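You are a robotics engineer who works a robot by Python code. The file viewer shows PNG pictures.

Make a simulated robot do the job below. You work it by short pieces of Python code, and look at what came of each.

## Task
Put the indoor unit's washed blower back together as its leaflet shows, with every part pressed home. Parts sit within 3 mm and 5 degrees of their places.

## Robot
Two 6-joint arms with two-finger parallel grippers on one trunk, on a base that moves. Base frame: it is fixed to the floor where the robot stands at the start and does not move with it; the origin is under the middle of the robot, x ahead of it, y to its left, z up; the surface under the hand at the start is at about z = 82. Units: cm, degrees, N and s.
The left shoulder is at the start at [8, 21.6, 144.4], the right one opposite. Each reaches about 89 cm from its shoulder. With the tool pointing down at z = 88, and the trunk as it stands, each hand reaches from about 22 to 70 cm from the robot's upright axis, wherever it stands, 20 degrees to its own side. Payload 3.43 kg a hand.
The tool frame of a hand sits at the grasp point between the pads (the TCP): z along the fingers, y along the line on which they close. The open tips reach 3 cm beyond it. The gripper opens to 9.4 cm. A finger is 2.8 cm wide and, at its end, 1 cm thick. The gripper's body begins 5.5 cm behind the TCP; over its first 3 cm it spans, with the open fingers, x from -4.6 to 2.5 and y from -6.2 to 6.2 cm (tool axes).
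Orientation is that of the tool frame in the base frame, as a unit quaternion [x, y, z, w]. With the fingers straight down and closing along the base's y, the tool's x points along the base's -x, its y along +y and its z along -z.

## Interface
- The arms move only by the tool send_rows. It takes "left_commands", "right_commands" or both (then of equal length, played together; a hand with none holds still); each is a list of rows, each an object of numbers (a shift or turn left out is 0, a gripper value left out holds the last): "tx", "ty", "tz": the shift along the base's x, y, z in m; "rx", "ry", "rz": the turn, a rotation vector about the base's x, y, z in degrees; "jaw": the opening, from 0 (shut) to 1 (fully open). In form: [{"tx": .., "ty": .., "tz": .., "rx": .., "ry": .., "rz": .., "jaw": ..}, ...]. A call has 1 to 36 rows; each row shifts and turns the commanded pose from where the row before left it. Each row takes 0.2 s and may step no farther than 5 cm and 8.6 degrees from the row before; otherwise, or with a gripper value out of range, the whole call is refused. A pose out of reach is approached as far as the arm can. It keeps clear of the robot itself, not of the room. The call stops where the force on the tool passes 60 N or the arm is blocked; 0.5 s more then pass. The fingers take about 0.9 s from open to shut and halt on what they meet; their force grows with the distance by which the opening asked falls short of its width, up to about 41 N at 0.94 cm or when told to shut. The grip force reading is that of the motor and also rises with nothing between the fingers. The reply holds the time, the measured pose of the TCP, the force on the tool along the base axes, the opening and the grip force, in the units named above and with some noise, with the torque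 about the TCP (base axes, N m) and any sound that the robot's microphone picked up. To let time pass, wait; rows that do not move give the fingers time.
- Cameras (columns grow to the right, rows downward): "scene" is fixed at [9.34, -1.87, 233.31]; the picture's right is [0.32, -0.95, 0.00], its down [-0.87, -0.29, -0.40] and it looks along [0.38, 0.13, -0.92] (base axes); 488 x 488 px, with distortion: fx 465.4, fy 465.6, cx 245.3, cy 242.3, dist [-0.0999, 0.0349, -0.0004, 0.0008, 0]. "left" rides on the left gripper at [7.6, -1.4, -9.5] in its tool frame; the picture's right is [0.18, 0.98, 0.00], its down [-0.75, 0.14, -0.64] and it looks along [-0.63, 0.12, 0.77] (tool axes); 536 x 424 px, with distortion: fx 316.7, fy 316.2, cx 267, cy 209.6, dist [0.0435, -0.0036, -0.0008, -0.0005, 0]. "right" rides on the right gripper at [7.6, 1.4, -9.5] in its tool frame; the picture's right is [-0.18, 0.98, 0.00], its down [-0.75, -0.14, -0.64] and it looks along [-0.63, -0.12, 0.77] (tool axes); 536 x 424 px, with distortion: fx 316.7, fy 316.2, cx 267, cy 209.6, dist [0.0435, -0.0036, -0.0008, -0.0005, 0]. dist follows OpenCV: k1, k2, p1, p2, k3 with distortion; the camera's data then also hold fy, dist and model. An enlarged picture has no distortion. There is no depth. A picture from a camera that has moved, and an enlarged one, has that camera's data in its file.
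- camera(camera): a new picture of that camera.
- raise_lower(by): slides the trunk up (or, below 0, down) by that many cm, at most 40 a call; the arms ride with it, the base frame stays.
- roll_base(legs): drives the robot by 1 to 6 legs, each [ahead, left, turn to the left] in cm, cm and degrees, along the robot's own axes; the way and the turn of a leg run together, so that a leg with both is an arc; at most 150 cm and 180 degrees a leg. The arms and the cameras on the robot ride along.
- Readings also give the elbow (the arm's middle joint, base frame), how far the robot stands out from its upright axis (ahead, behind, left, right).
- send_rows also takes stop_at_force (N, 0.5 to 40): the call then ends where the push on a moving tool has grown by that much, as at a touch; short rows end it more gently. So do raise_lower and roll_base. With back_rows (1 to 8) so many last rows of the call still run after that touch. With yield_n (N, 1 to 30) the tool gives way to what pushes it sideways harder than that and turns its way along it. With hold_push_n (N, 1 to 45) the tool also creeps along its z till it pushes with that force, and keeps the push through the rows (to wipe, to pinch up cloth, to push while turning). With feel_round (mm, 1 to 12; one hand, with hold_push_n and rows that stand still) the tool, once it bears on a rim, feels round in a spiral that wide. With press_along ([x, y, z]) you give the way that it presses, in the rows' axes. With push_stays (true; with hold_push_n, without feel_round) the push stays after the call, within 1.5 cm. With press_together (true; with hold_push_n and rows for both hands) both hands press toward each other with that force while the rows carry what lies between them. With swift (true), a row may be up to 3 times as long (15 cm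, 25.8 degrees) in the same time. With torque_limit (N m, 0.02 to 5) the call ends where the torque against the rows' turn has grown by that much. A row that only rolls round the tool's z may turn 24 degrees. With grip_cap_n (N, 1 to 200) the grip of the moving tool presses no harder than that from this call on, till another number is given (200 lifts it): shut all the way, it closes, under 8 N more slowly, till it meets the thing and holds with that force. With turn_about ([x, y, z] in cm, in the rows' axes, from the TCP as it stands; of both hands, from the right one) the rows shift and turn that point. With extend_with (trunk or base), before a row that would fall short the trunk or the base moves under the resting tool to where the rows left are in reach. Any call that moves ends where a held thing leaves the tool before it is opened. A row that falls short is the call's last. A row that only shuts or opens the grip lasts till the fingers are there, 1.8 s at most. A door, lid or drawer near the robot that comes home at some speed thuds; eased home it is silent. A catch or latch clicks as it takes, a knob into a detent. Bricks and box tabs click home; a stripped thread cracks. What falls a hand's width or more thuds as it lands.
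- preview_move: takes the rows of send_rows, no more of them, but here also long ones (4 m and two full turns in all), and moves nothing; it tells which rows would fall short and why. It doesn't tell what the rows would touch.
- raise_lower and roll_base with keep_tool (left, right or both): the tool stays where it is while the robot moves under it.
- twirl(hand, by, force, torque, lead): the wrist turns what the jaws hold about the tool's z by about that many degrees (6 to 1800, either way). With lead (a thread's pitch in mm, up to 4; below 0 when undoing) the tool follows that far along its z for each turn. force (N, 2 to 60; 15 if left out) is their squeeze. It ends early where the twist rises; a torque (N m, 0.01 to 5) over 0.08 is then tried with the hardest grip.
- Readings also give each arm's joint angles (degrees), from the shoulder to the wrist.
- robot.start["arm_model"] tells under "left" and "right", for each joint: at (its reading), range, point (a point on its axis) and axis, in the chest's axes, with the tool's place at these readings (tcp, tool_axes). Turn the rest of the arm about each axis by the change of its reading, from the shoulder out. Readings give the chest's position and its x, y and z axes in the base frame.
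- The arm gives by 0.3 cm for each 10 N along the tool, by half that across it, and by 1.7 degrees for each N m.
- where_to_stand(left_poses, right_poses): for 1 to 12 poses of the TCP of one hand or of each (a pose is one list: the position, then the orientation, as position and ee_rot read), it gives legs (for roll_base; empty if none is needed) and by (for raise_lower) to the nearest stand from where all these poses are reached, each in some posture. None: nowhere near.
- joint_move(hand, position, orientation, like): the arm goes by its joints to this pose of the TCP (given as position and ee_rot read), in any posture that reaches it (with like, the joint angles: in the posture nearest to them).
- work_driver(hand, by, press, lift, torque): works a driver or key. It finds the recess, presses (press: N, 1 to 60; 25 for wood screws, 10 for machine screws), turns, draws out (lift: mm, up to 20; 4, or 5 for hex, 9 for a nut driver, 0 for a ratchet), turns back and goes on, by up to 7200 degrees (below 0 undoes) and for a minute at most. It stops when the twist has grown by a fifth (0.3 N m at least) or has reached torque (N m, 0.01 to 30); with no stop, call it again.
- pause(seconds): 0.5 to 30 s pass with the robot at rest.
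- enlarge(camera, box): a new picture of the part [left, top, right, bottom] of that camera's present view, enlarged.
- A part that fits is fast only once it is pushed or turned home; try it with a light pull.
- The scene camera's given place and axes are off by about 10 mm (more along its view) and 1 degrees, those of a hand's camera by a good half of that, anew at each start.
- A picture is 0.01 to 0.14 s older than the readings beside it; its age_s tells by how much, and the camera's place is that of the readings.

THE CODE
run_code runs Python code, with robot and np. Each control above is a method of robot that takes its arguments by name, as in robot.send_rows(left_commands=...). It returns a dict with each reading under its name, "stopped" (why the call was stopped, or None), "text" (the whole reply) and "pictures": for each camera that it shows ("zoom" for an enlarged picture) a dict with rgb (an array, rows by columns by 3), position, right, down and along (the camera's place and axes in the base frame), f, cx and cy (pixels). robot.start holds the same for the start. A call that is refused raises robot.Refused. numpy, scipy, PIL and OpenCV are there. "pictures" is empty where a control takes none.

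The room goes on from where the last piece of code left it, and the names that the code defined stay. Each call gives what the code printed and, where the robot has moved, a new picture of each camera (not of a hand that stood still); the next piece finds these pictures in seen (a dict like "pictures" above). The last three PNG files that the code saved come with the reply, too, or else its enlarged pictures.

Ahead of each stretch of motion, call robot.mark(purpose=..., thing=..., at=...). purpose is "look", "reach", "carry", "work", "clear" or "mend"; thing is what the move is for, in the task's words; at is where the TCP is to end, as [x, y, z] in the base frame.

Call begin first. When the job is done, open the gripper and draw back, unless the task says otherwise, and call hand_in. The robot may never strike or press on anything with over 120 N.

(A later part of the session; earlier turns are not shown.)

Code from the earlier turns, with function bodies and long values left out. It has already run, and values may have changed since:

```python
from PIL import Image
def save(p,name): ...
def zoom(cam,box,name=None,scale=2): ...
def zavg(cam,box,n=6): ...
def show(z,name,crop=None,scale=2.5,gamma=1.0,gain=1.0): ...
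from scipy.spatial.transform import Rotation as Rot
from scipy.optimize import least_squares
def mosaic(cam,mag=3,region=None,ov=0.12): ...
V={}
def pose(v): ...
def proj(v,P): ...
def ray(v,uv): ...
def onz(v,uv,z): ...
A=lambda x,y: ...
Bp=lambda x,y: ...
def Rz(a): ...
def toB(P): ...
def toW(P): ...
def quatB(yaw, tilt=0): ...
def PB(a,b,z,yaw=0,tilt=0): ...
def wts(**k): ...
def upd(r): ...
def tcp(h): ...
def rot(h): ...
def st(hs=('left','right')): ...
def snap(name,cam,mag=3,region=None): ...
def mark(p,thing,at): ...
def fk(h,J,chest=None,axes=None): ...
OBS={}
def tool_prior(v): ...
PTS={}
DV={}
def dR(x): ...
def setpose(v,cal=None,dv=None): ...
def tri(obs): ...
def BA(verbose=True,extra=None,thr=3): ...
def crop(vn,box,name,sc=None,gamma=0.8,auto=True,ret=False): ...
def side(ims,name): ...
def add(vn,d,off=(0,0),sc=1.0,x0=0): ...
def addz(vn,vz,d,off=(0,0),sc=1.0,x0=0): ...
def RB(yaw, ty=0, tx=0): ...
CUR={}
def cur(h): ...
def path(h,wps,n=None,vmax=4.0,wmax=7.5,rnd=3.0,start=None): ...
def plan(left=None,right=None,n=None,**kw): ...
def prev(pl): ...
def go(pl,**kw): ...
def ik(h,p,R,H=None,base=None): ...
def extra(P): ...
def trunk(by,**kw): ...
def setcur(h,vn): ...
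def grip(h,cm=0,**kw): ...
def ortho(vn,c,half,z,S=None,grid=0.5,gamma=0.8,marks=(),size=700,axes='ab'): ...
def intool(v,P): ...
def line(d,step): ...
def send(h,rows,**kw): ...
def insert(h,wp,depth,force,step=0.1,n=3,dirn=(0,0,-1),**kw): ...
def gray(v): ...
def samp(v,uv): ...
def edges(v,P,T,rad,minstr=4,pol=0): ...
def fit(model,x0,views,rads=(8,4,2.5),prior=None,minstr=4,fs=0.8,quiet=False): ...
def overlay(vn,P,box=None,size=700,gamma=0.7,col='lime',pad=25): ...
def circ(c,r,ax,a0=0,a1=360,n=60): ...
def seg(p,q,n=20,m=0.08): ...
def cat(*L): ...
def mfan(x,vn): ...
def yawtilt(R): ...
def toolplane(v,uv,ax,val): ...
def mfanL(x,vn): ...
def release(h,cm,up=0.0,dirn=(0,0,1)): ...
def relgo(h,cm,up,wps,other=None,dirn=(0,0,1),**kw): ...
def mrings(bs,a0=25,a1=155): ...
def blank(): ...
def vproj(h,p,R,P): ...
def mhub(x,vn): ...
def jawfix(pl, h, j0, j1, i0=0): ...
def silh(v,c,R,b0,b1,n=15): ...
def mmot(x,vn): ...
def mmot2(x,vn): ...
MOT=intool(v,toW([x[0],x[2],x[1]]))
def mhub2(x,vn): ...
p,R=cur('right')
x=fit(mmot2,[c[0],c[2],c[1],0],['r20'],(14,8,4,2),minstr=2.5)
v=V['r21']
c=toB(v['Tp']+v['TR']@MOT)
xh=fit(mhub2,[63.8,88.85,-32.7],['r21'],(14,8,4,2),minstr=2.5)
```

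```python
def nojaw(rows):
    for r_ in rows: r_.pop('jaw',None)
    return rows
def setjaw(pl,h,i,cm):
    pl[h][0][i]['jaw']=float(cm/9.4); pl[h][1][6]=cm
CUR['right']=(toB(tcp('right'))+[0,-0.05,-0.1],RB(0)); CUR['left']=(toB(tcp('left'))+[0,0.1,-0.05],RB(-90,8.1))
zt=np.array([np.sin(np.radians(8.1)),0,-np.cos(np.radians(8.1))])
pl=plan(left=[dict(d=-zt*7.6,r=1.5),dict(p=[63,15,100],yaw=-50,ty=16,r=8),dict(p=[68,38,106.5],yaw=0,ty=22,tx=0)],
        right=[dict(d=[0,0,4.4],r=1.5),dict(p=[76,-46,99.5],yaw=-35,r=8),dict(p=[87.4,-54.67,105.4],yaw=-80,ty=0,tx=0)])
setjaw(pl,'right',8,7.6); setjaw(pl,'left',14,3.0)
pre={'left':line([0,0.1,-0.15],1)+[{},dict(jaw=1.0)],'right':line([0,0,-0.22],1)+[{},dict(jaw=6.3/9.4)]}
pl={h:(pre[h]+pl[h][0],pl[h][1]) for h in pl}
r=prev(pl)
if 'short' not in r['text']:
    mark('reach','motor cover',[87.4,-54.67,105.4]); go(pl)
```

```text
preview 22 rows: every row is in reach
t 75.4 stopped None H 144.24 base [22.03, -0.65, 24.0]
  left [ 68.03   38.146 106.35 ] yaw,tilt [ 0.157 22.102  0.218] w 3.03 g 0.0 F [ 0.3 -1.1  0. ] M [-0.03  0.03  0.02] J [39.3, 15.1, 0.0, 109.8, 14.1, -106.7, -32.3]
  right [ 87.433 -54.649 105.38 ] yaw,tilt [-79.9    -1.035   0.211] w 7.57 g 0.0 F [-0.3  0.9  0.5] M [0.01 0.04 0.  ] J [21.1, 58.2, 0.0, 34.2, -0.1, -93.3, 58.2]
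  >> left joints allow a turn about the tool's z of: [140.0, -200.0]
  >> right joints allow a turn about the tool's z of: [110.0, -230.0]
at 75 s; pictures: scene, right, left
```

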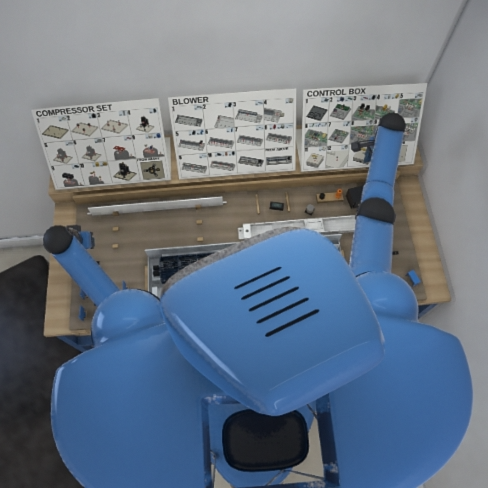

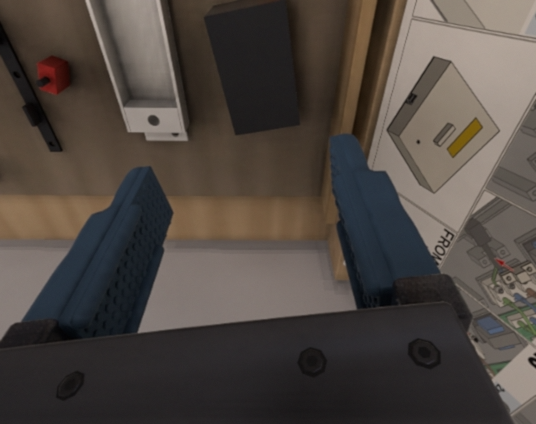

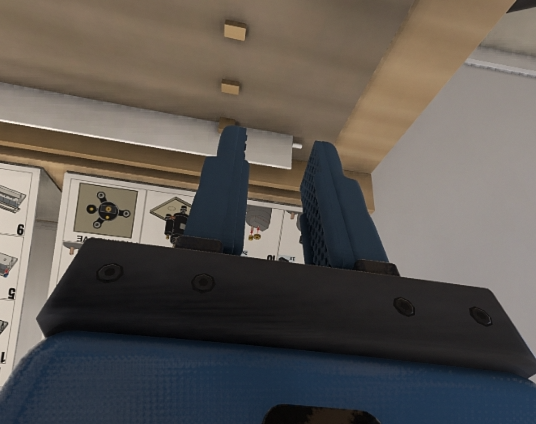

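```python
snap('r22','right',3,[0,0,360,200])
mark('reach','motor cover',[87.4,-54.67,91.9])
trunk(-13.5)
snap('r23','right'); V['s23']=mosaic('scene',6,[125,225,400,320]); V['s23']['name']='s23'
Image.fromarray(V['r22']['rgb'][60:760,60:1260]).save('a.png'); Image.fromarray(V['r23']['rgb'][60:1060,60:1660]).save('b.png')
im=Image.new('RGB',(1500,1200)); im.paste(ortho('s23',(63,-10),(12,36),88.85,S=20.8,grid=2),(0,0)); im.paste(ortho('s23',(63.8,-35.5),(7,7),88.85,grid=1),(0,500)); im.paste(ortho('s23',(63.8,18.5),(7,7),88.85,grid=1),(750,500)); im.save('c.png')
```

```text
r22 cam in tool [ 7.567  1.507 -9.396]
t 77.6 stopped None H 130.74 base [22.04, -0.65, 24.0]
  left [67.963 38.045 92.92 ] yaw,tilt [ 0.181 22.125  0.336] w 3.03 g 0.1 F [-0.9  0.3  0.2] M [ 0.01 -0.02  0.01] J [39.3, 15.1, 0.0, 109.9, 14.0, -106.7, -32.4]
  right [ 87.384 -54.66   91.91 ] yaw,tilt [-79.901  -1.105   0.302] w 7.57 g 0.0 F [ 0.4  0.9 -1.1] M [ 0.06 -0.03 -0.02] J [21.1, 58.2, 0.0, 34.2, -0.1, -93.4, 58.2]
r23 cam in tool [ 7.542  1.471 -9.344]
at 78 s; pictures: scene, right, left, a.png, b.png, c.png
```

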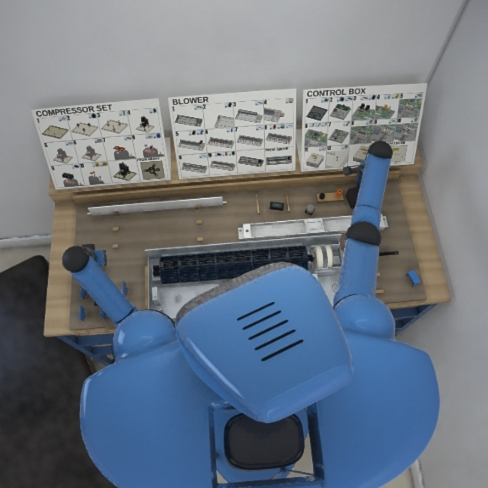

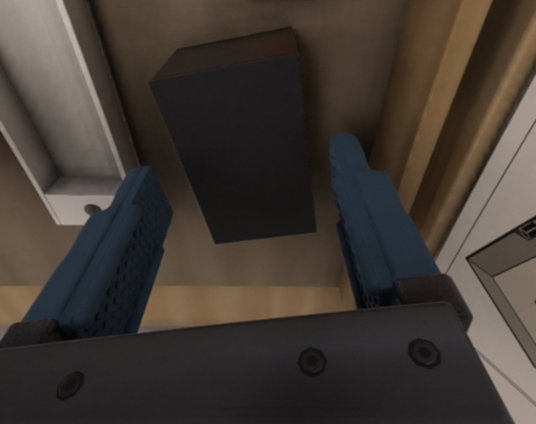

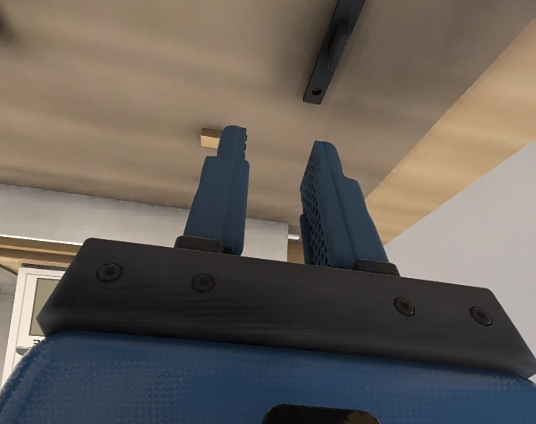

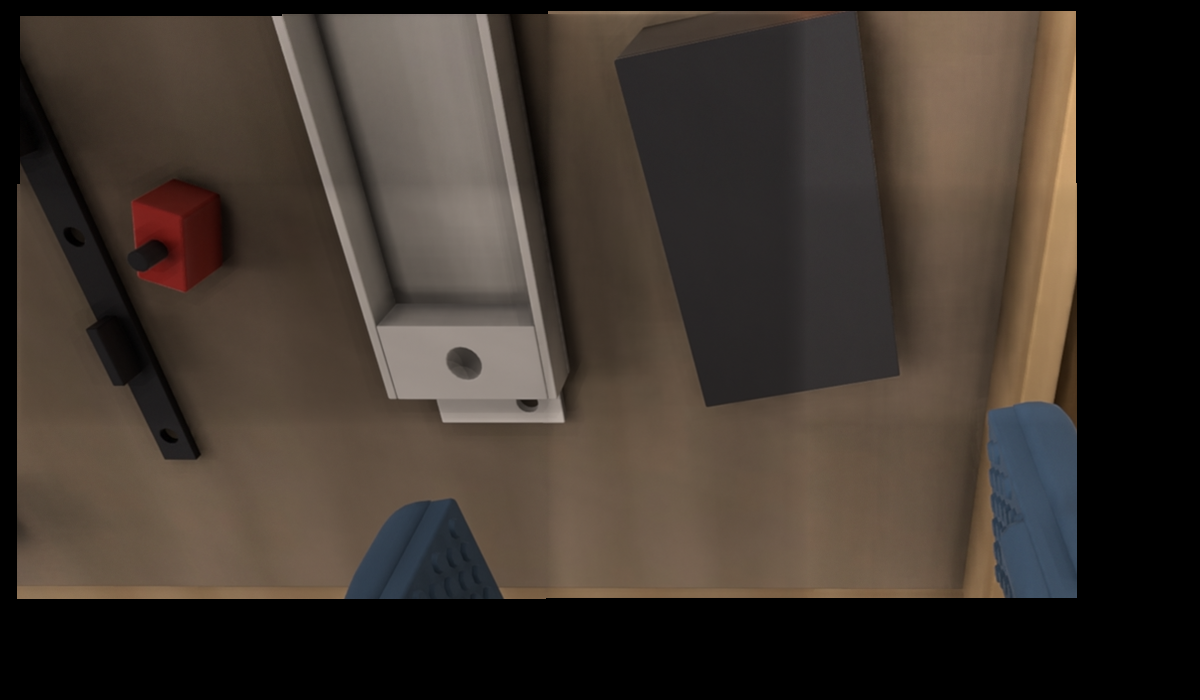

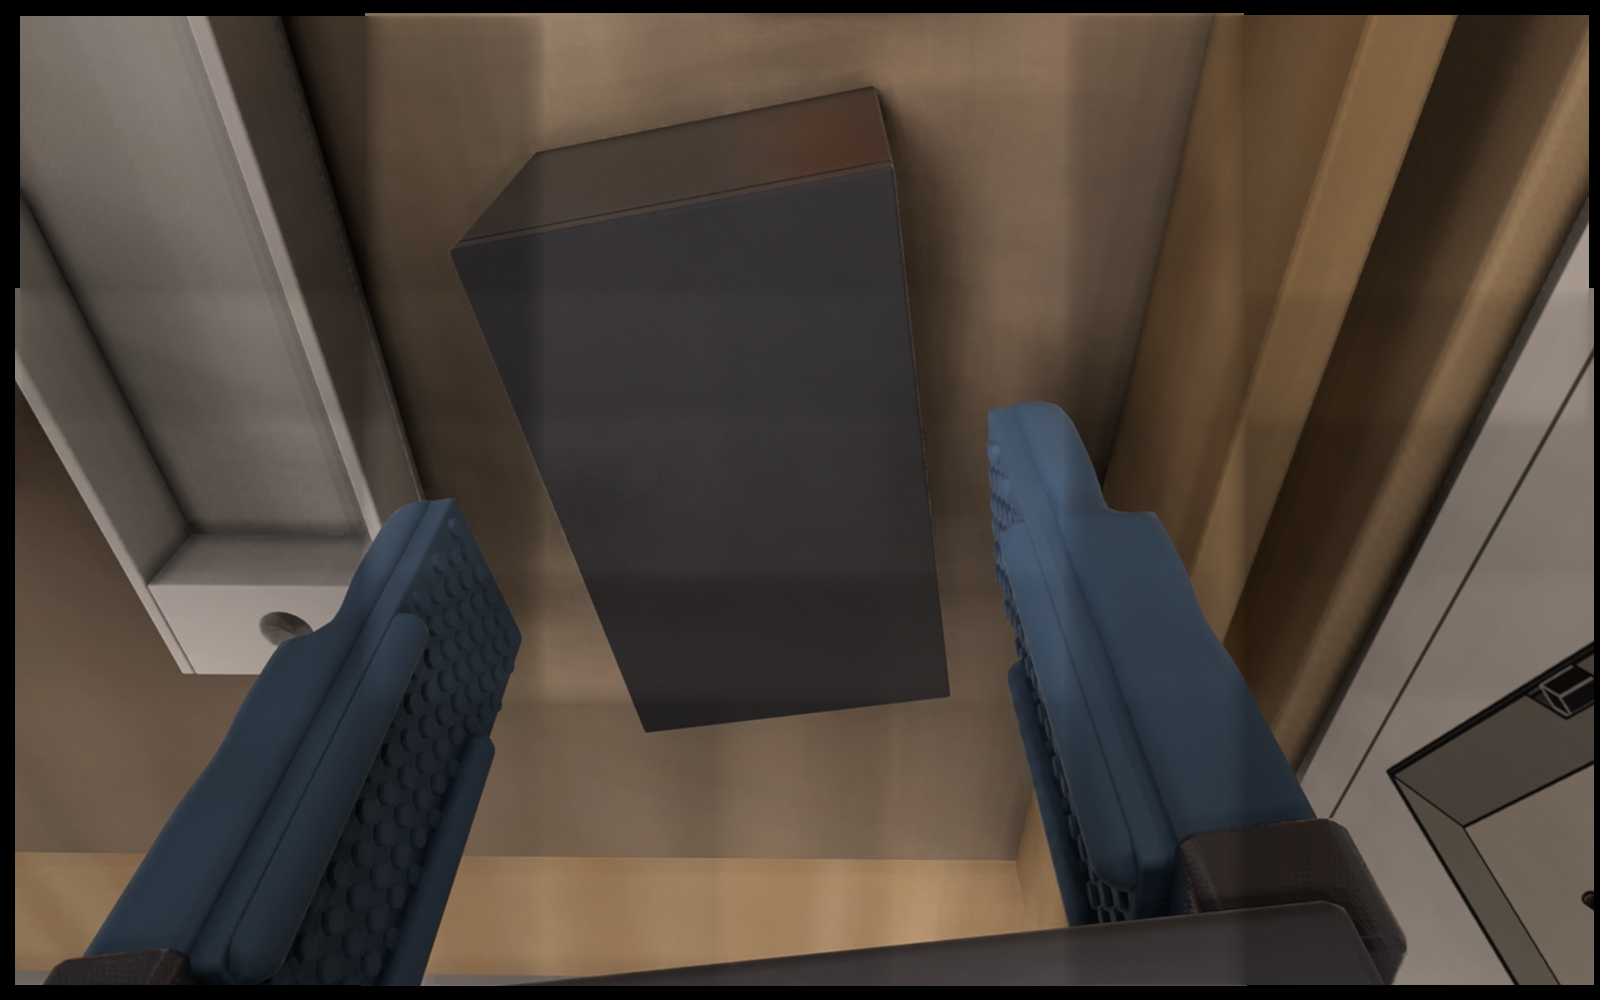

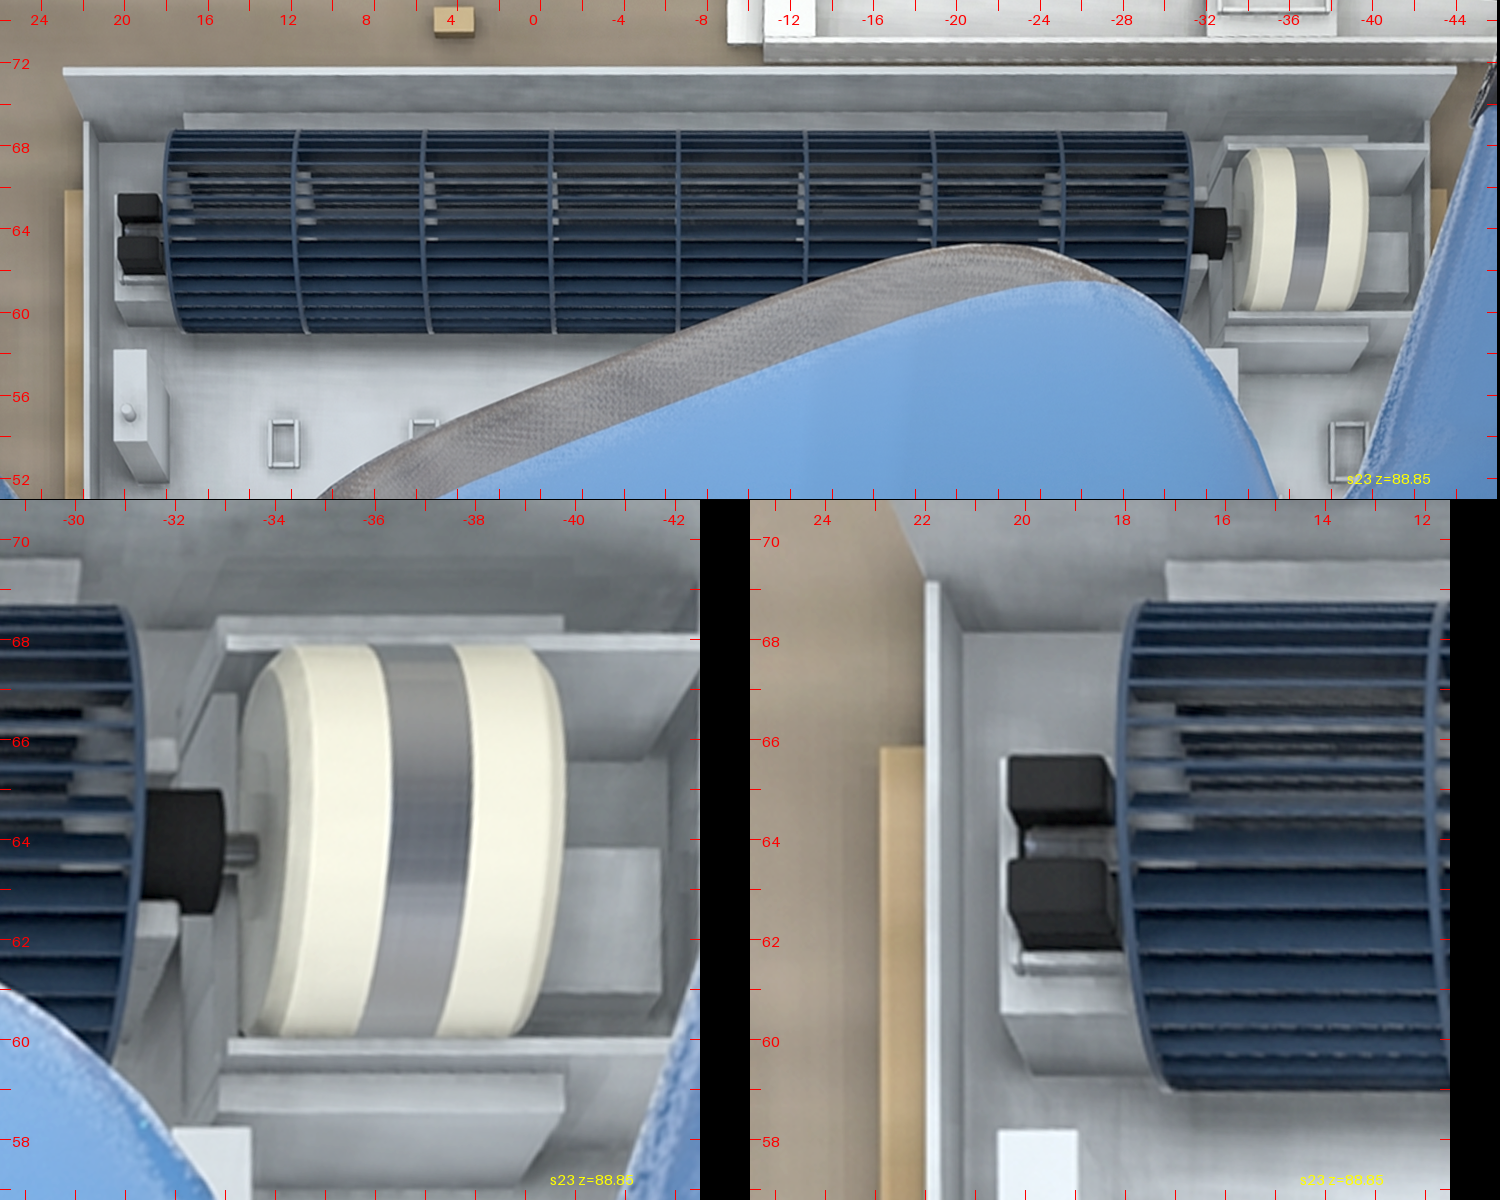

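```python
add('r22',dict(l2h2=(74,236),l2h3=(169,436),panRh=(464,363),panRcB=(555,398),panReB=(564,422),covFL=(614,60),covFR=(706,407),covBR=(900,376),swTop=(140,260),panRcF=(388,399)),(60,60))
add('r23',dict(covFL=(450,251),covBL=(892,166),covFR=(645,733),covBR=(950,696),panRcF=(182,673)),(60,60))
add('r19',dict(panRcF=(97,821)),(60,60))
names=BA(False,extra); print(DV['r22'],DV['r23'])
def rot2(P,T,c,yaw):
    M=Rz(yaw); return P@M.T+np.array([c[0],c[1],0]),T@M.T
def rect(hx,hy,z,n=20,m=0.08,sides='fblr'):
    S={'f':([-hx,-hy,z],[-hx,hy,z]),'b':([hx,-hy,z],[hx,hy,z]),'l':([-hx,hy,z],[hx,hy,z]),'r':([-hx,-hy,z],[hx,-hy,z])}
    return cat(*[seg(*S[k],n,m) for k in sides])
def mcov(x,vn):
    a,b,yaw,hx,hy,z,z0=x
    L=[rect(hx,hy,z,25)]
    if vn in('r22','r23','r15','s0'): L.append(rect(hx,hy,z0,25,sides='f'))
    return rot2(*cat(*L),(a,b),yaw)
xc=fit(mcov,[87.4,-54.67,-80,4.56,2.92,88.06,83.1],['r2','r3','r22','r23','r15','s0'],(8,4,2),minstr=2.5)
side([overlay(vn,mcov(xc,vn)[0],size=500) for vn in ('r3','r23','r15')],'a.png')
xh=fit(mhub2,[63.8,88.85,-32.7],['s23'],(6,4,2),prior=[.1,.02,.3],minstr=2.5)
x=fit(mmot2,[63.8,88.87,-36.3,0],['s23'],(6,4,2),prior=[.2,.02,.3,1],minstr=2.5)
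print(toB(V['r23']['Tp']),yawtilt(Rot.from_matrix(V['r23']['TR'])))
```

```text
left [ 0.235 -0.458 -0.759  0.068 -0.24  -0.242] +- [0.05 0.03 0.11 0.1  0.14 0.06]
right [ 0.239  0.936  0.748 -0.259 -0.425 -0.454] +- [0.03 0.02 0.11 0.06 0.07 0.05]
scene [ 0.366 -0.596 -0.834  0.329 -0.142  0.751] +- [0.26 0.29 0.18 0.1  0.1  0.04]
finger [1.382 0.058 2.99 ] cost 93.0768077357066 350
  res r0 stepTop [-3.  -0.5]
  res s0 capB [-1.4 -1.7]
  res s1 pedBR [ 1.7 -1.5]
[-0.032  0.01  -0.039  0.013  0.007  0.003] [-0.005  0.023  0.01   0.005 -0.002 -0.005]
fit [ 87.418 -54.715 -79.943   4.581   2.91   88.057  83.17 ] n {'r2': 79, 'r3': 65, 'r22': 106, 'r23': 124, 'r15': 113, 's0': 79} med 0.25
fit [ 63.74   88.849 -32.802] n {'s23': 207} med 0.33
fit [ 63.736  88.875 -36.327   0.237] n {'s23': 144} med 0.31
[ 87.404 -54.647  91.893] (-79.83406629650507, -1.0615711010317566, 0.27345773770546405)
at 78 s; pictures: a.png
```

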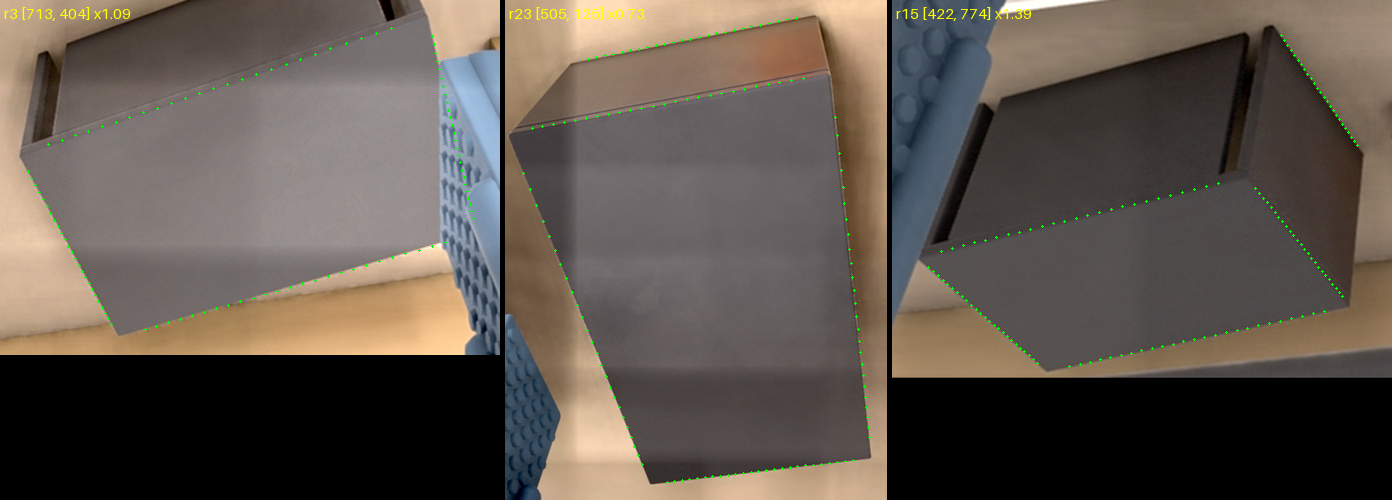

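```python
setcur('right','r23')
mark('reach','motor cover',[87.42,-54.715,88.9])
go(plan(right=[dict(p=[87.42,-54.715,88.9],yaw=-79.94,ty=-0.2,tx=0)]))
grip('right',0)
snap('r24','right'); v=V['r24']; setpose(v)
def mcov2(x,vn):
    a,b,yaw,z=x
    return rot2(*cat(rect(4.581,2.91,z,30),rect(4.581,2.91,z-4.9,30,sides='f')),(a,b),yaw)
x=fit(mcov2,[87.42,-54.7,-79.94,88.06],['r24'],(8,4,2),minstr=2.5); COV=intool(v,toW([x[0],x[1],x[3]])); print(COV,yawtilt(Rot.from_matrix(v['TR'])))
overlay('r24',mcov2(x,0)[0],size=800).save('a.png')
```

```text
t 79.2 stopped None H 130.74 base [22.04, -0.65, 24.0]
  right [ 87.462 -54.706  88.82 ] yaw,tilt [-79.9    -0.623   0.241] w 7.57 g 0.1 F [ 0.6 -0.1 -0.4] M [0.03 0.02 0.  ] J [21.2, 59.8, 0.0, 25.2, 0.0, -85.6, 58.1]
  >> right joints allow a turn about the tool's z of: [110.0, -230.0]
t 80.6 stopped None H 130.74 base [22.03, -0.65, 24.0]
  right [ 87.411 -54.77   88.91 ] yaw,tilt [-79.898  -0.181  -0.141] w 5.73 g 41.3 F [ 0.1 -0.   0.6] M [-0.03  0.03  0.04] J [21.1, 58.8, 0.0, 27.4, -0.3, -86.4, 58.2]
  >> right joints allow a turn about the tool's z of: [110.0, -230.0]
r24 cam in tool [ 7.76   1.447 -9.41 ]
fit [ 87.415 -54.761 -79.987  88.057] n {'r24': 112} med 0.19
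[-0.014  0.008  0.844] (-79.8313636295135, -0.293358057673291, -0.3231219215607168)
at 81 s; pictures: scene, right, a.png
```

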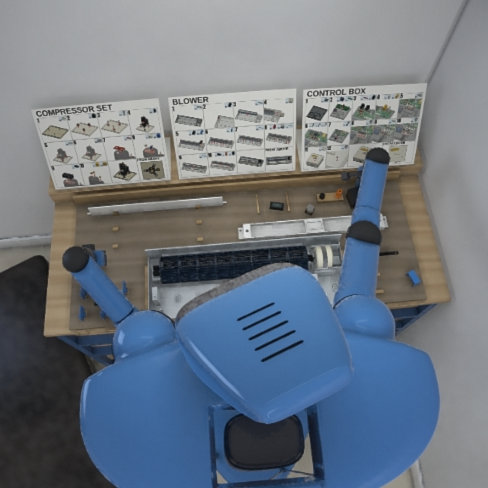

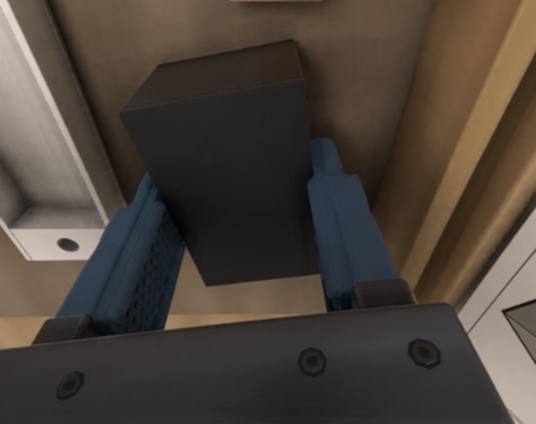

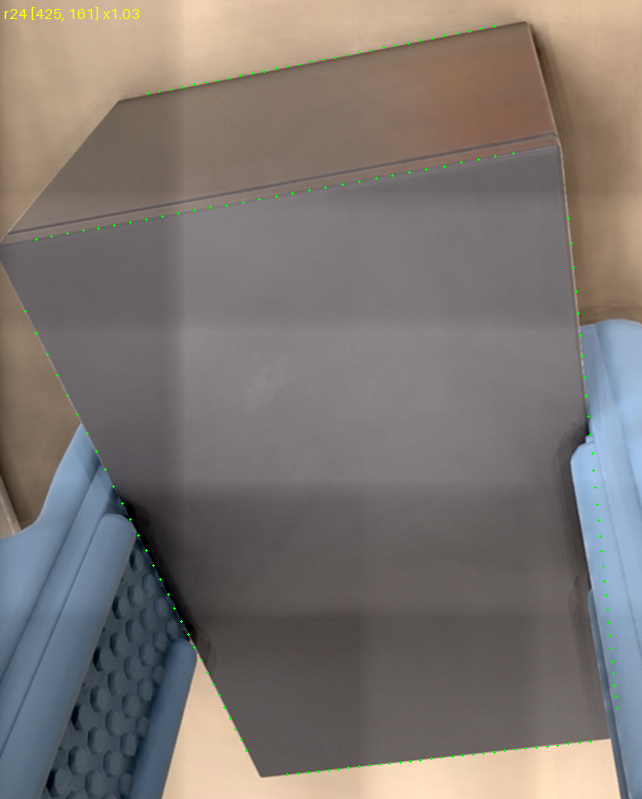

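```python
mark('carry','motor cover',[63.78,-36.55,93.7])
trunk(15)
pl=plan(right=[dict(p=[65,-37.8,99.3],yaw=-2,ty=0,tx=0,r=1.0),dict(p=[63.78,-36.95,98.7],yaw=0,r=0.6),dict(p=[63.78,-36.95,95.5])],vmax=3.5)
r=prev(pl)
P=np.cumsum([[w['tx'],w['ty'],w['tz']] for w in pl['right'][0]],0)*100; print((toB(P)+cur('right')[0])[-6:])
```

```text
t 83.0 stopped None H 145.7 base [22.03, -0.65, 24.0]
  left [ 67.963  38.143 107.83 ] yaw,tilt [ 0.185 22.015  0.362] w 3.03 g 0.2 F [ 0.6 -0.9 -0.5] M [0.02 0.02 0.  ] J [39.3, 15.0, 0.0, 109.8, 14.0, -106.6, -32.4]
  right [ 87.437 -54.738 103.82 ] yaw,tilt [-79.898  -0.251  -0.05 ] w 5.73 g 41.3 F [ 0.1 -0.3  0.6] M [-0.01  0.02  0.01] J [21.2, 58.6, 0.0, 27.9, -0.3, -86.6, 58.2]
preview 16 rows: every row is in reach
[[ 68.386 -40.356  99.982]
 [ 66.269 -38.758  99.556]
 [ 64.476 -37.435  99.042]
 [ 63.78  -36.95   97.558]
 [ 63.78  -36.95   96.186]
 [ 63.78  -36.95   95.5  ]]
at 83 s; pictures: scene, right, left
```

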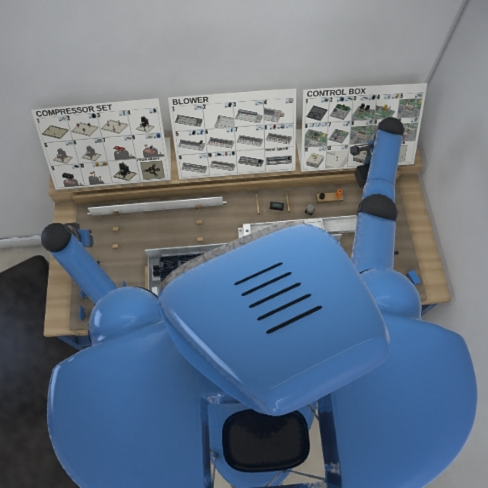

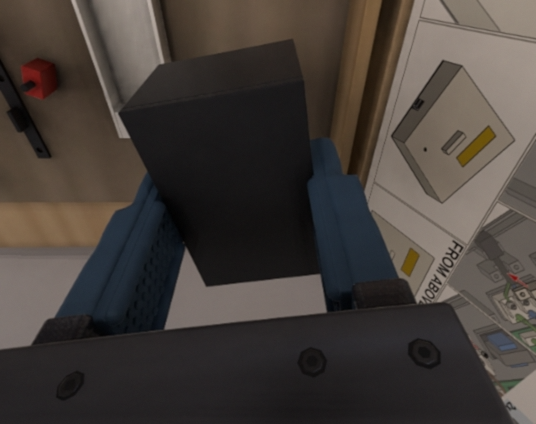

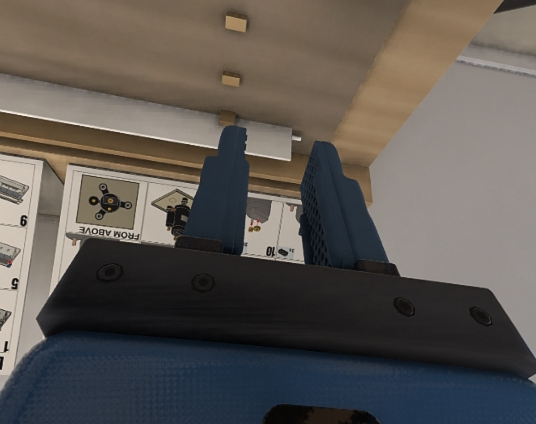

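```python
pl=plan(right=[dict(p=[63.78,-36.9,99.1],yaw=0,ty=0,tx=0)],vmax=3.8); go(pl)
p=toB(tcp('right'))
r=insert('right',dict(p=[63.78,-36.85,98.6],yaw=0,ty=0,tx=0),3.1,5,step=0.5,n=1)
snap('r25','right'); Image.fromarray(V['r25']['rgb'][60:1060,60:1660]).save('a.png')
```

```text
t 86.4 stopped None H 145.71 base [22.04, -0.65, 24.0]
  right [ 63.784 -36.718  99.07 ] yaw,tilt [-0.234 -0.073 -0.336] w 5.73 g 40.9 F [-0.2  0.6 -0.2] M [-0.01 -0.04  0.  ] J [8.8, 3.9, 0.0, 110.7, -0.3, -114.5, -9.4]
  >> right joints allow a turn about the tool's z of: [180.0, -160.0]
t 88.5 stopped None H 145.69 base [22.03, -0.66, 24.0]
  right [ 63.643 -37.027  95.78 ] yaw,tilt [-0.122  0.097  0.448] w 5.73 g 41.0 F [-0.1 -0.7  2.8] M [0.08 0.02 0.05] J [9.4, 2.4, 0.0, 106.1, 0.4, -108.5, -9.8]
  >> right joints allow a turn about the tool's z of: [180.0, -160.0]
r25 cam in tool [ 7.716  1.438 -9.422]
at 89 s; pictures: scene, right, a.png
```

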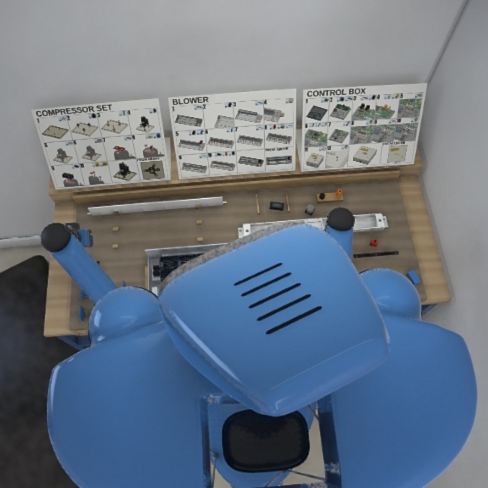

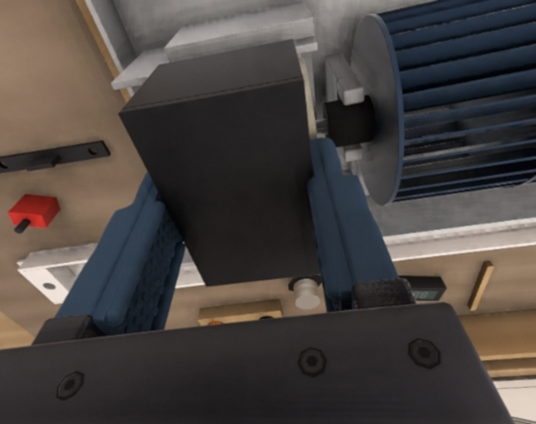

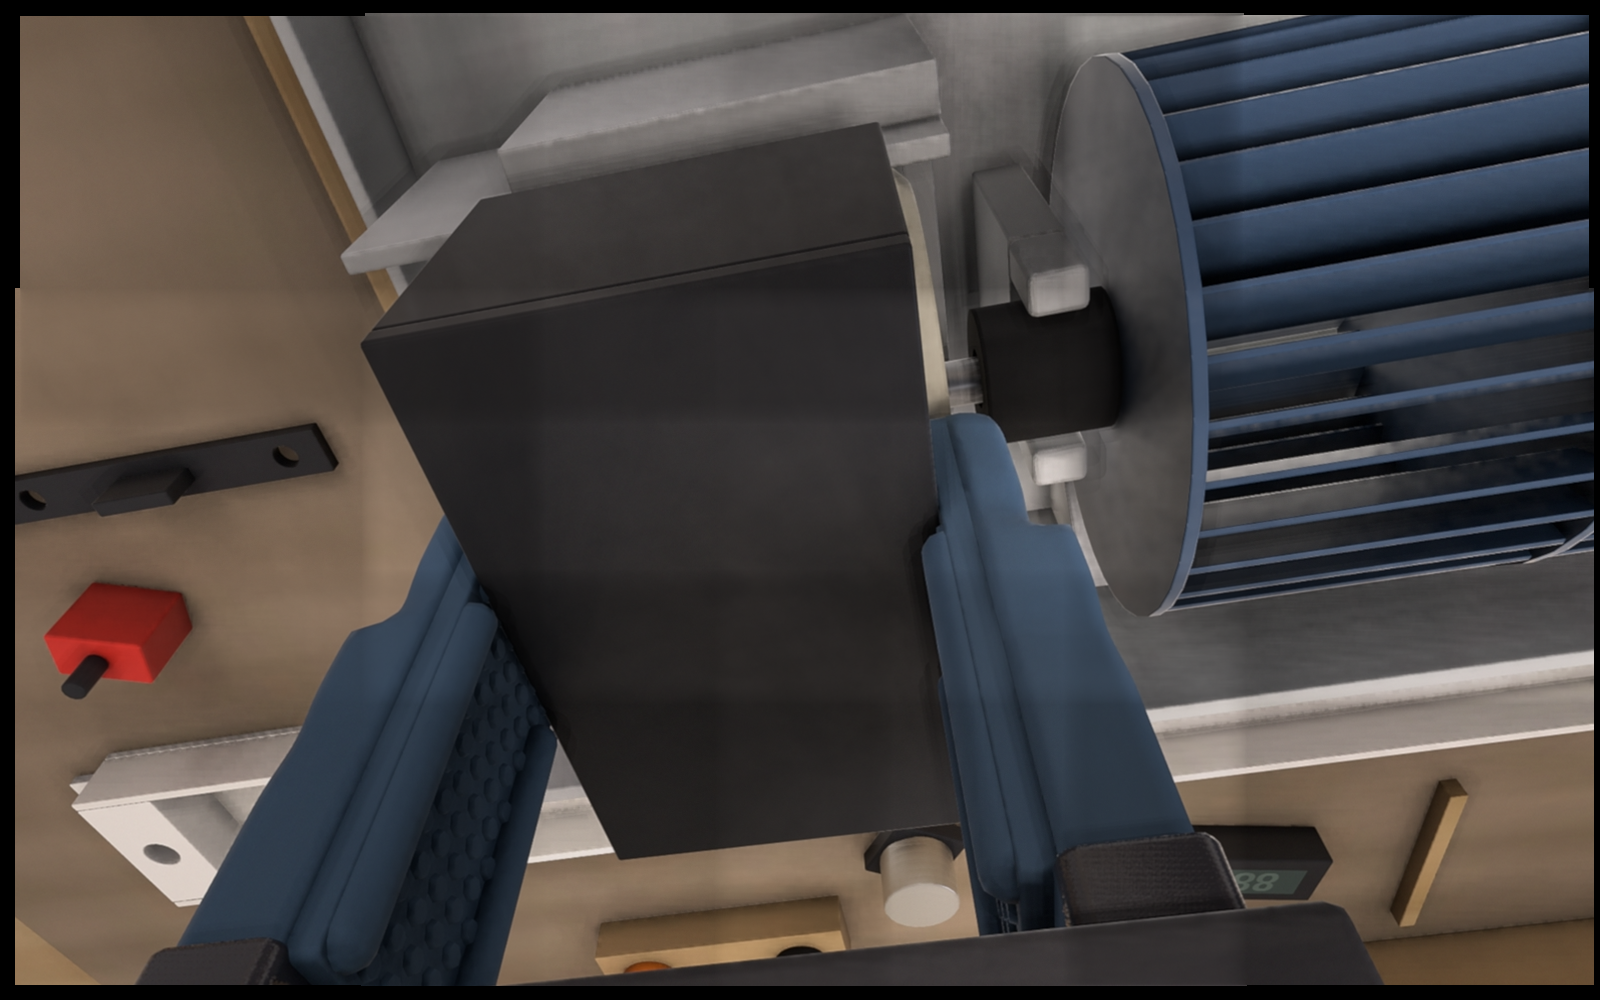

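```python
add('r25',dict(l2h1=(285,456),l2h2=(33,500),mwFRf=(341,258),mwFRb=(349,274),mwFLf=(949,135),ledFRf=(499,149),ledFRlow=(550,92),forkF=(1058,293),forkB=(1059,467),panRh=(161,854),swTop=(73,689),stepTop=(922,904),panRcF=(72,803),ledFLf=(936,60)),(60,60))
add('r19',dict(ledFLf=(1031,57)),(60,60))
names=BA(False,extra); v=V['r25']; print(DV['r25'],toB(v['Tp']),yawtilt(Rot.from_matrix(v['TR'])))
def tw(v,q): return toB(v['Tp']+np.asarray(q,float)@v['TR'].T)
print('cover top',tw(v,COV),'bottom centre',tw(v,COV+[0,0,4.9]),'left tip',tw(v,[0,2.865,3]))
xh=fit(mhub2,[63.8,88.85,-32.7],['r25'],(14,8,4,2),minstr=2.5)
def mwall(x,vn):
    a0,a1,z,zl,yaw=x
    L=[]
    if vn in('r0','r17','r19','s3','r25','r21','r20'): L+=[seg([a0,-42.6,z],[a0,-33.1,z],40),seg([a0+.3,-42.6,z],[a0+.3,-33.1,z],40)]
    if vn in('r0','r17','r15','s3'): L+=[seg([a1,-42.6,z],[a1,-33.1,z],40),seg([a1-.3,-42.6,z],[a1-.3,-33.1,z],40)]
    P,T=cat(*L); P=P.copy(); P[:,0]-=np.radians(yaw)*(P[:,1]+37)
    return P,T
xw=fit(mwall,[59.58,67.98,89.05,0,0],['r0','r17','r19','s3','r15','r25','r21'],(4,2.5,2),minstr=2)
for k in ('ledFRf','ledFLf','ledFRb','ledFRlow','stopBR'): print(k,toB(PTS[k]))
side([ortho('r25',(60,-36.5),(2.5,7),89.05,S=100,gamma=0.6)],'a.png')
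```

```text
left [ 0.234 -0.459 -0.758  0.062 -0.241 -0.244] +- [0.05 0.03 0.11 0.1  0.13 0.06]
right [ 0.237  0.933  0.745 -0.267 -0.405 -0.461] +- [0.03 0.02 0.11 0.06 0.07 0.04]
scene [ 0.431 -0.599 -0.814  0.329 -0.119  0.754] +- [0.26 0.28 0.18 0.1  0.1  0.04]
finger [1.382 0.058 2.99 ] cost 100.15766818417185 377
  res r2 stepTop [3. 1.]
  res s0 capB [-1.4 -1.7]
  res s1 pedBR [ 1.7 -1.4]
[-0.038 -0.028 -0.02  -0.014  0.004  0.013] [ 63.573 -37.033  95.748] (-0.0013046275605522839, 0.04328830687259843, 0.3471737054462155)
cover top [ 63.588 -37.02   94.904] bottom centre [ 63.591 -36.99   90.004] left tip [ 63.576 -34.15   92.765]
fit [ 63.677  88.815 -32.8  ] n {'r25': 280} med 0.48
fit [59.607 67.956 89.016  0.     0.119] n {'r0': 160, 'r17': 72, 'r19': 54, 's3': 160, 'r15': 80, 'r25': 9, 'r21': 64} med 0.59
ledFRf [ 58.818 -39.986  87.949]
ledFLf [ 58.867 -32.974  87.635]
ledFRb [ 59.514 -39.968  88.12 ]
ledFRlow [ 58.801 -39.999  83.569]
stopBR [ 67.556 -33.565  87.117]
at 89 s; pictures: a.png
```

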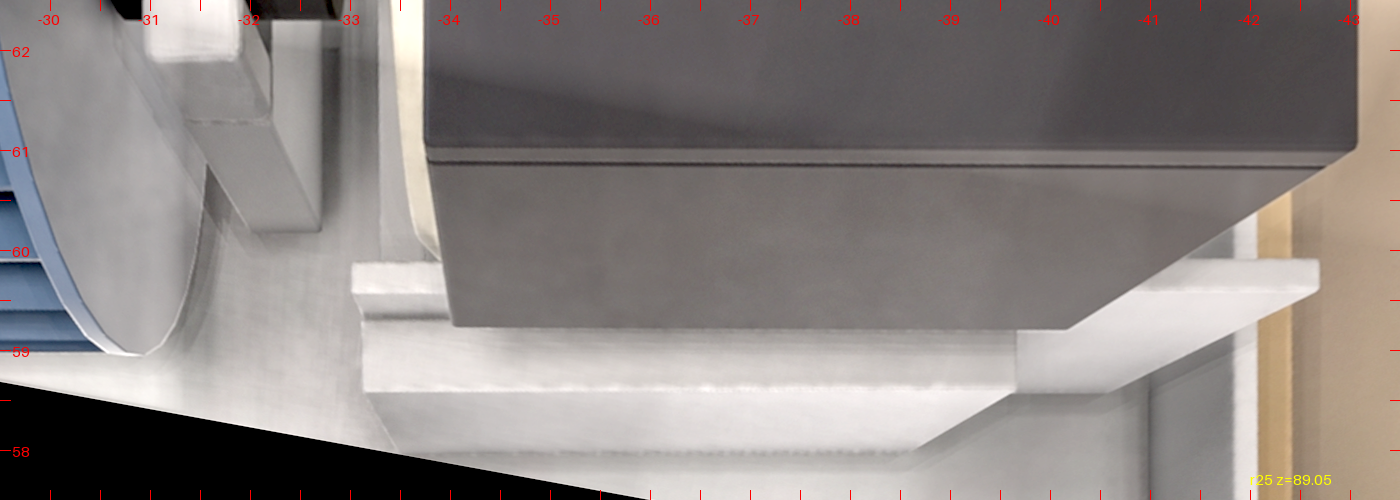

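```python
r=send('right',line([0.06,0.15,0.25],1)+line([0.13,0.41,0],0.22)+line([0,0,-2.5],0.2)+[{},{}],stop_at_force=8)
snap('r26','right'); Image.fromarray(V['r26']['rgb'][60:760,300:1400]).save('a.png')
```

```text
t 91.3 stopped stopped in row 12 (right hand): the force on the tool changed by as much as was asked; the commanded pose now lies on the row's line, as far along as the tool got H 145.69 base [22.03, -0.65, 24.0]
  right [ 63.777 -36.539  94.89 ] yaw,tilt [-0.123 -0.039  0.36 ] w 5.73 g 41.0 F [-0.7  1.3 -0.8] M [-0.    0.04  0.03] J [8.6, 2.3, 0.0, 104.6, 0.4, -107.1, -8.9]
  >> right joints allow a turn about the tool's z of: [180.0, -160.0]
  >> stopped in row 12 (right hand): the force on the tool changed by as much as was asked; the commanded pose now lies on the row's line, as far along as the tool got
r26 cam in tool [ 7.515  1.432 -9.346]
at 91 s; pictures: scene, right, a.png
```

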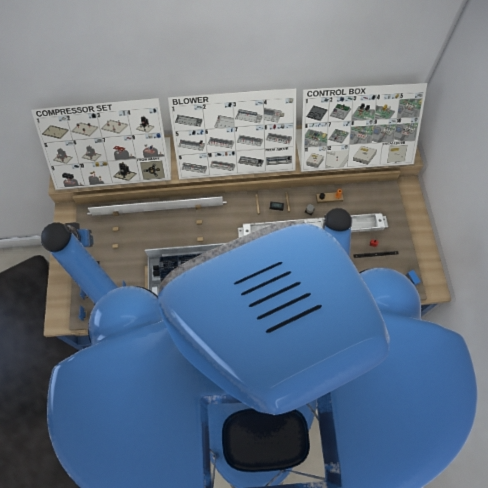

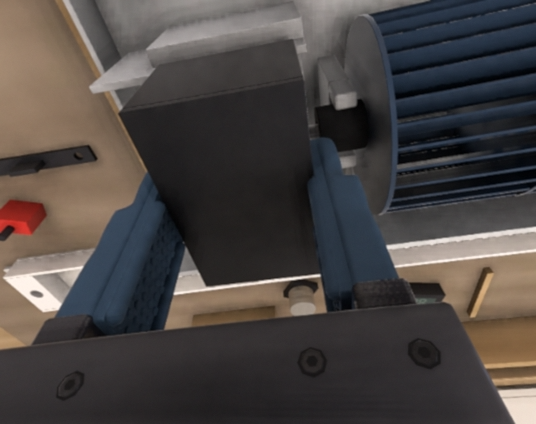

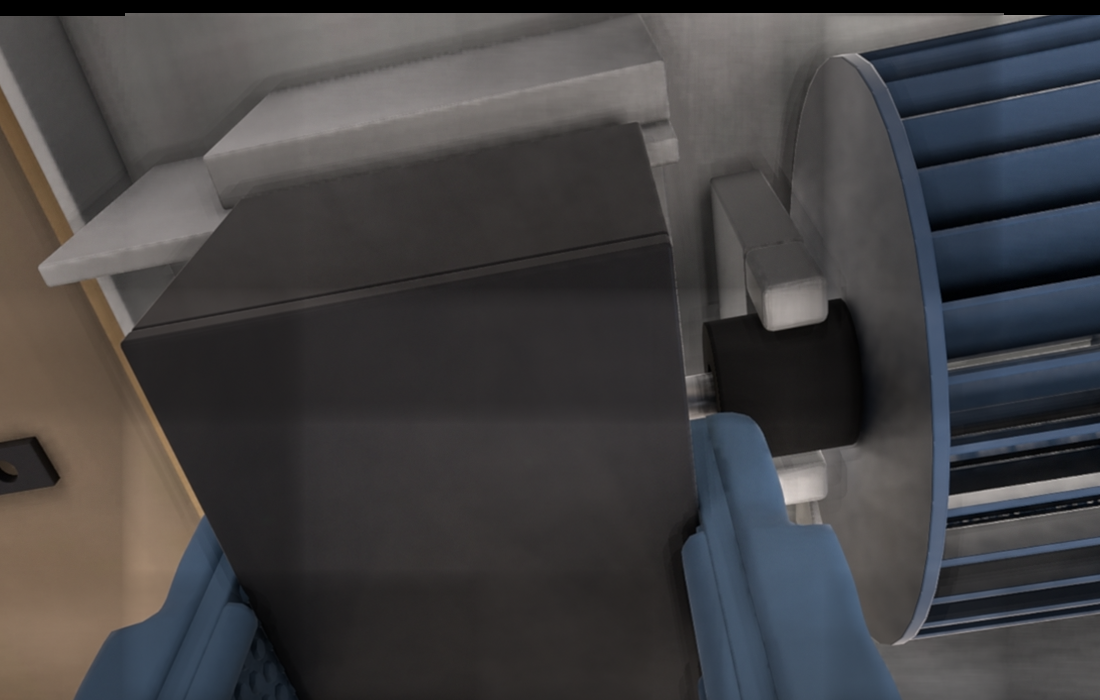

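```python
def reg(vn,pts,off=(0,0),sc=1.0):
    """pose of one view from mapped points"""
    v=V[vn]; P=np.array([PTS[k] for k in pts]); U=np.array([[(u[0]+.5)/sc-.5+off[0],(u[1]+.5)/sc-.5+off[1]] for u in pts.values()])
    def res(d):
        setpose(v,None,d); return np.r_[((proj(v,P)-U)/(1.3*v['mag']/3)).ravel(),d/[.06,.06,.06,.05,.05,.05]]
    s=least_squares(res,np.zeros(6),loss='soft_l1'); DV[vn]=s.x; setpose(v)
    print(vn,'dv',s.x,'res',np.abs(s.fun[:-6]).max().round(1),'tool',toB(v['Tp']),np.array(yawtilt(Rot.from_matrix(v['TR']))))
reg('r26',dict(mwFRf=(38,268),mwFRb=(48,286),ledFRf=(204,158),ledFRlow=(269,92),forkF=(798,307),ledFLf=(663,61),mwFLf=(677,140)),(360,60)) if False else None
reg('r26',dict(mwFRf=(38,268),mwFRb=(48,286),ledFRf=(204,158),ledFRlow=(269,92),forkF=(798,307),ledFLf=(663,61),mwFLf=(677,140)),(300,60))
v=V['r26']; print('bottom centre',tw(v,COV+[0,0,4.9]),'front corners',tw(v,COV+[[4.58,2.91,4.9],[4.58,-2.91,4.9]]))
x=fit(mcov2,[*tw(v,COV)[:2],0,tw(v,COV)[2]],['r26'],(8,4,2),minstr=2.5)
im=Image.new('RGB',(1400,1000)); im.paste(ortho('r26',(60,-36.5),(2.5,7),89.05,S=100,gamma=0.6),(0,0)); im.paste(ortho('r3',(84.7,-55),(2.5,7),88.0,S=100,gamma=0.5),(0,500)); im.save('a.png')
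```

```text
r26 dv [ 0.014  0.028 -0.016 -0.008 -0.012  0.019] res 2.3 tool [ 63.818 -36.51   94.847] [-0.026 -0.037  0.495]
bottom centre [ 63.828 -36.452  89.103] front corners [[ 59.249 -33.54   89.131]
 [ 59.247 -39.36   89.08 ]]
fit [ 63.755 -36.463   0.024  94.022] n {'r26': 105} med 0.56
at 91 s; pictures: a.png
```

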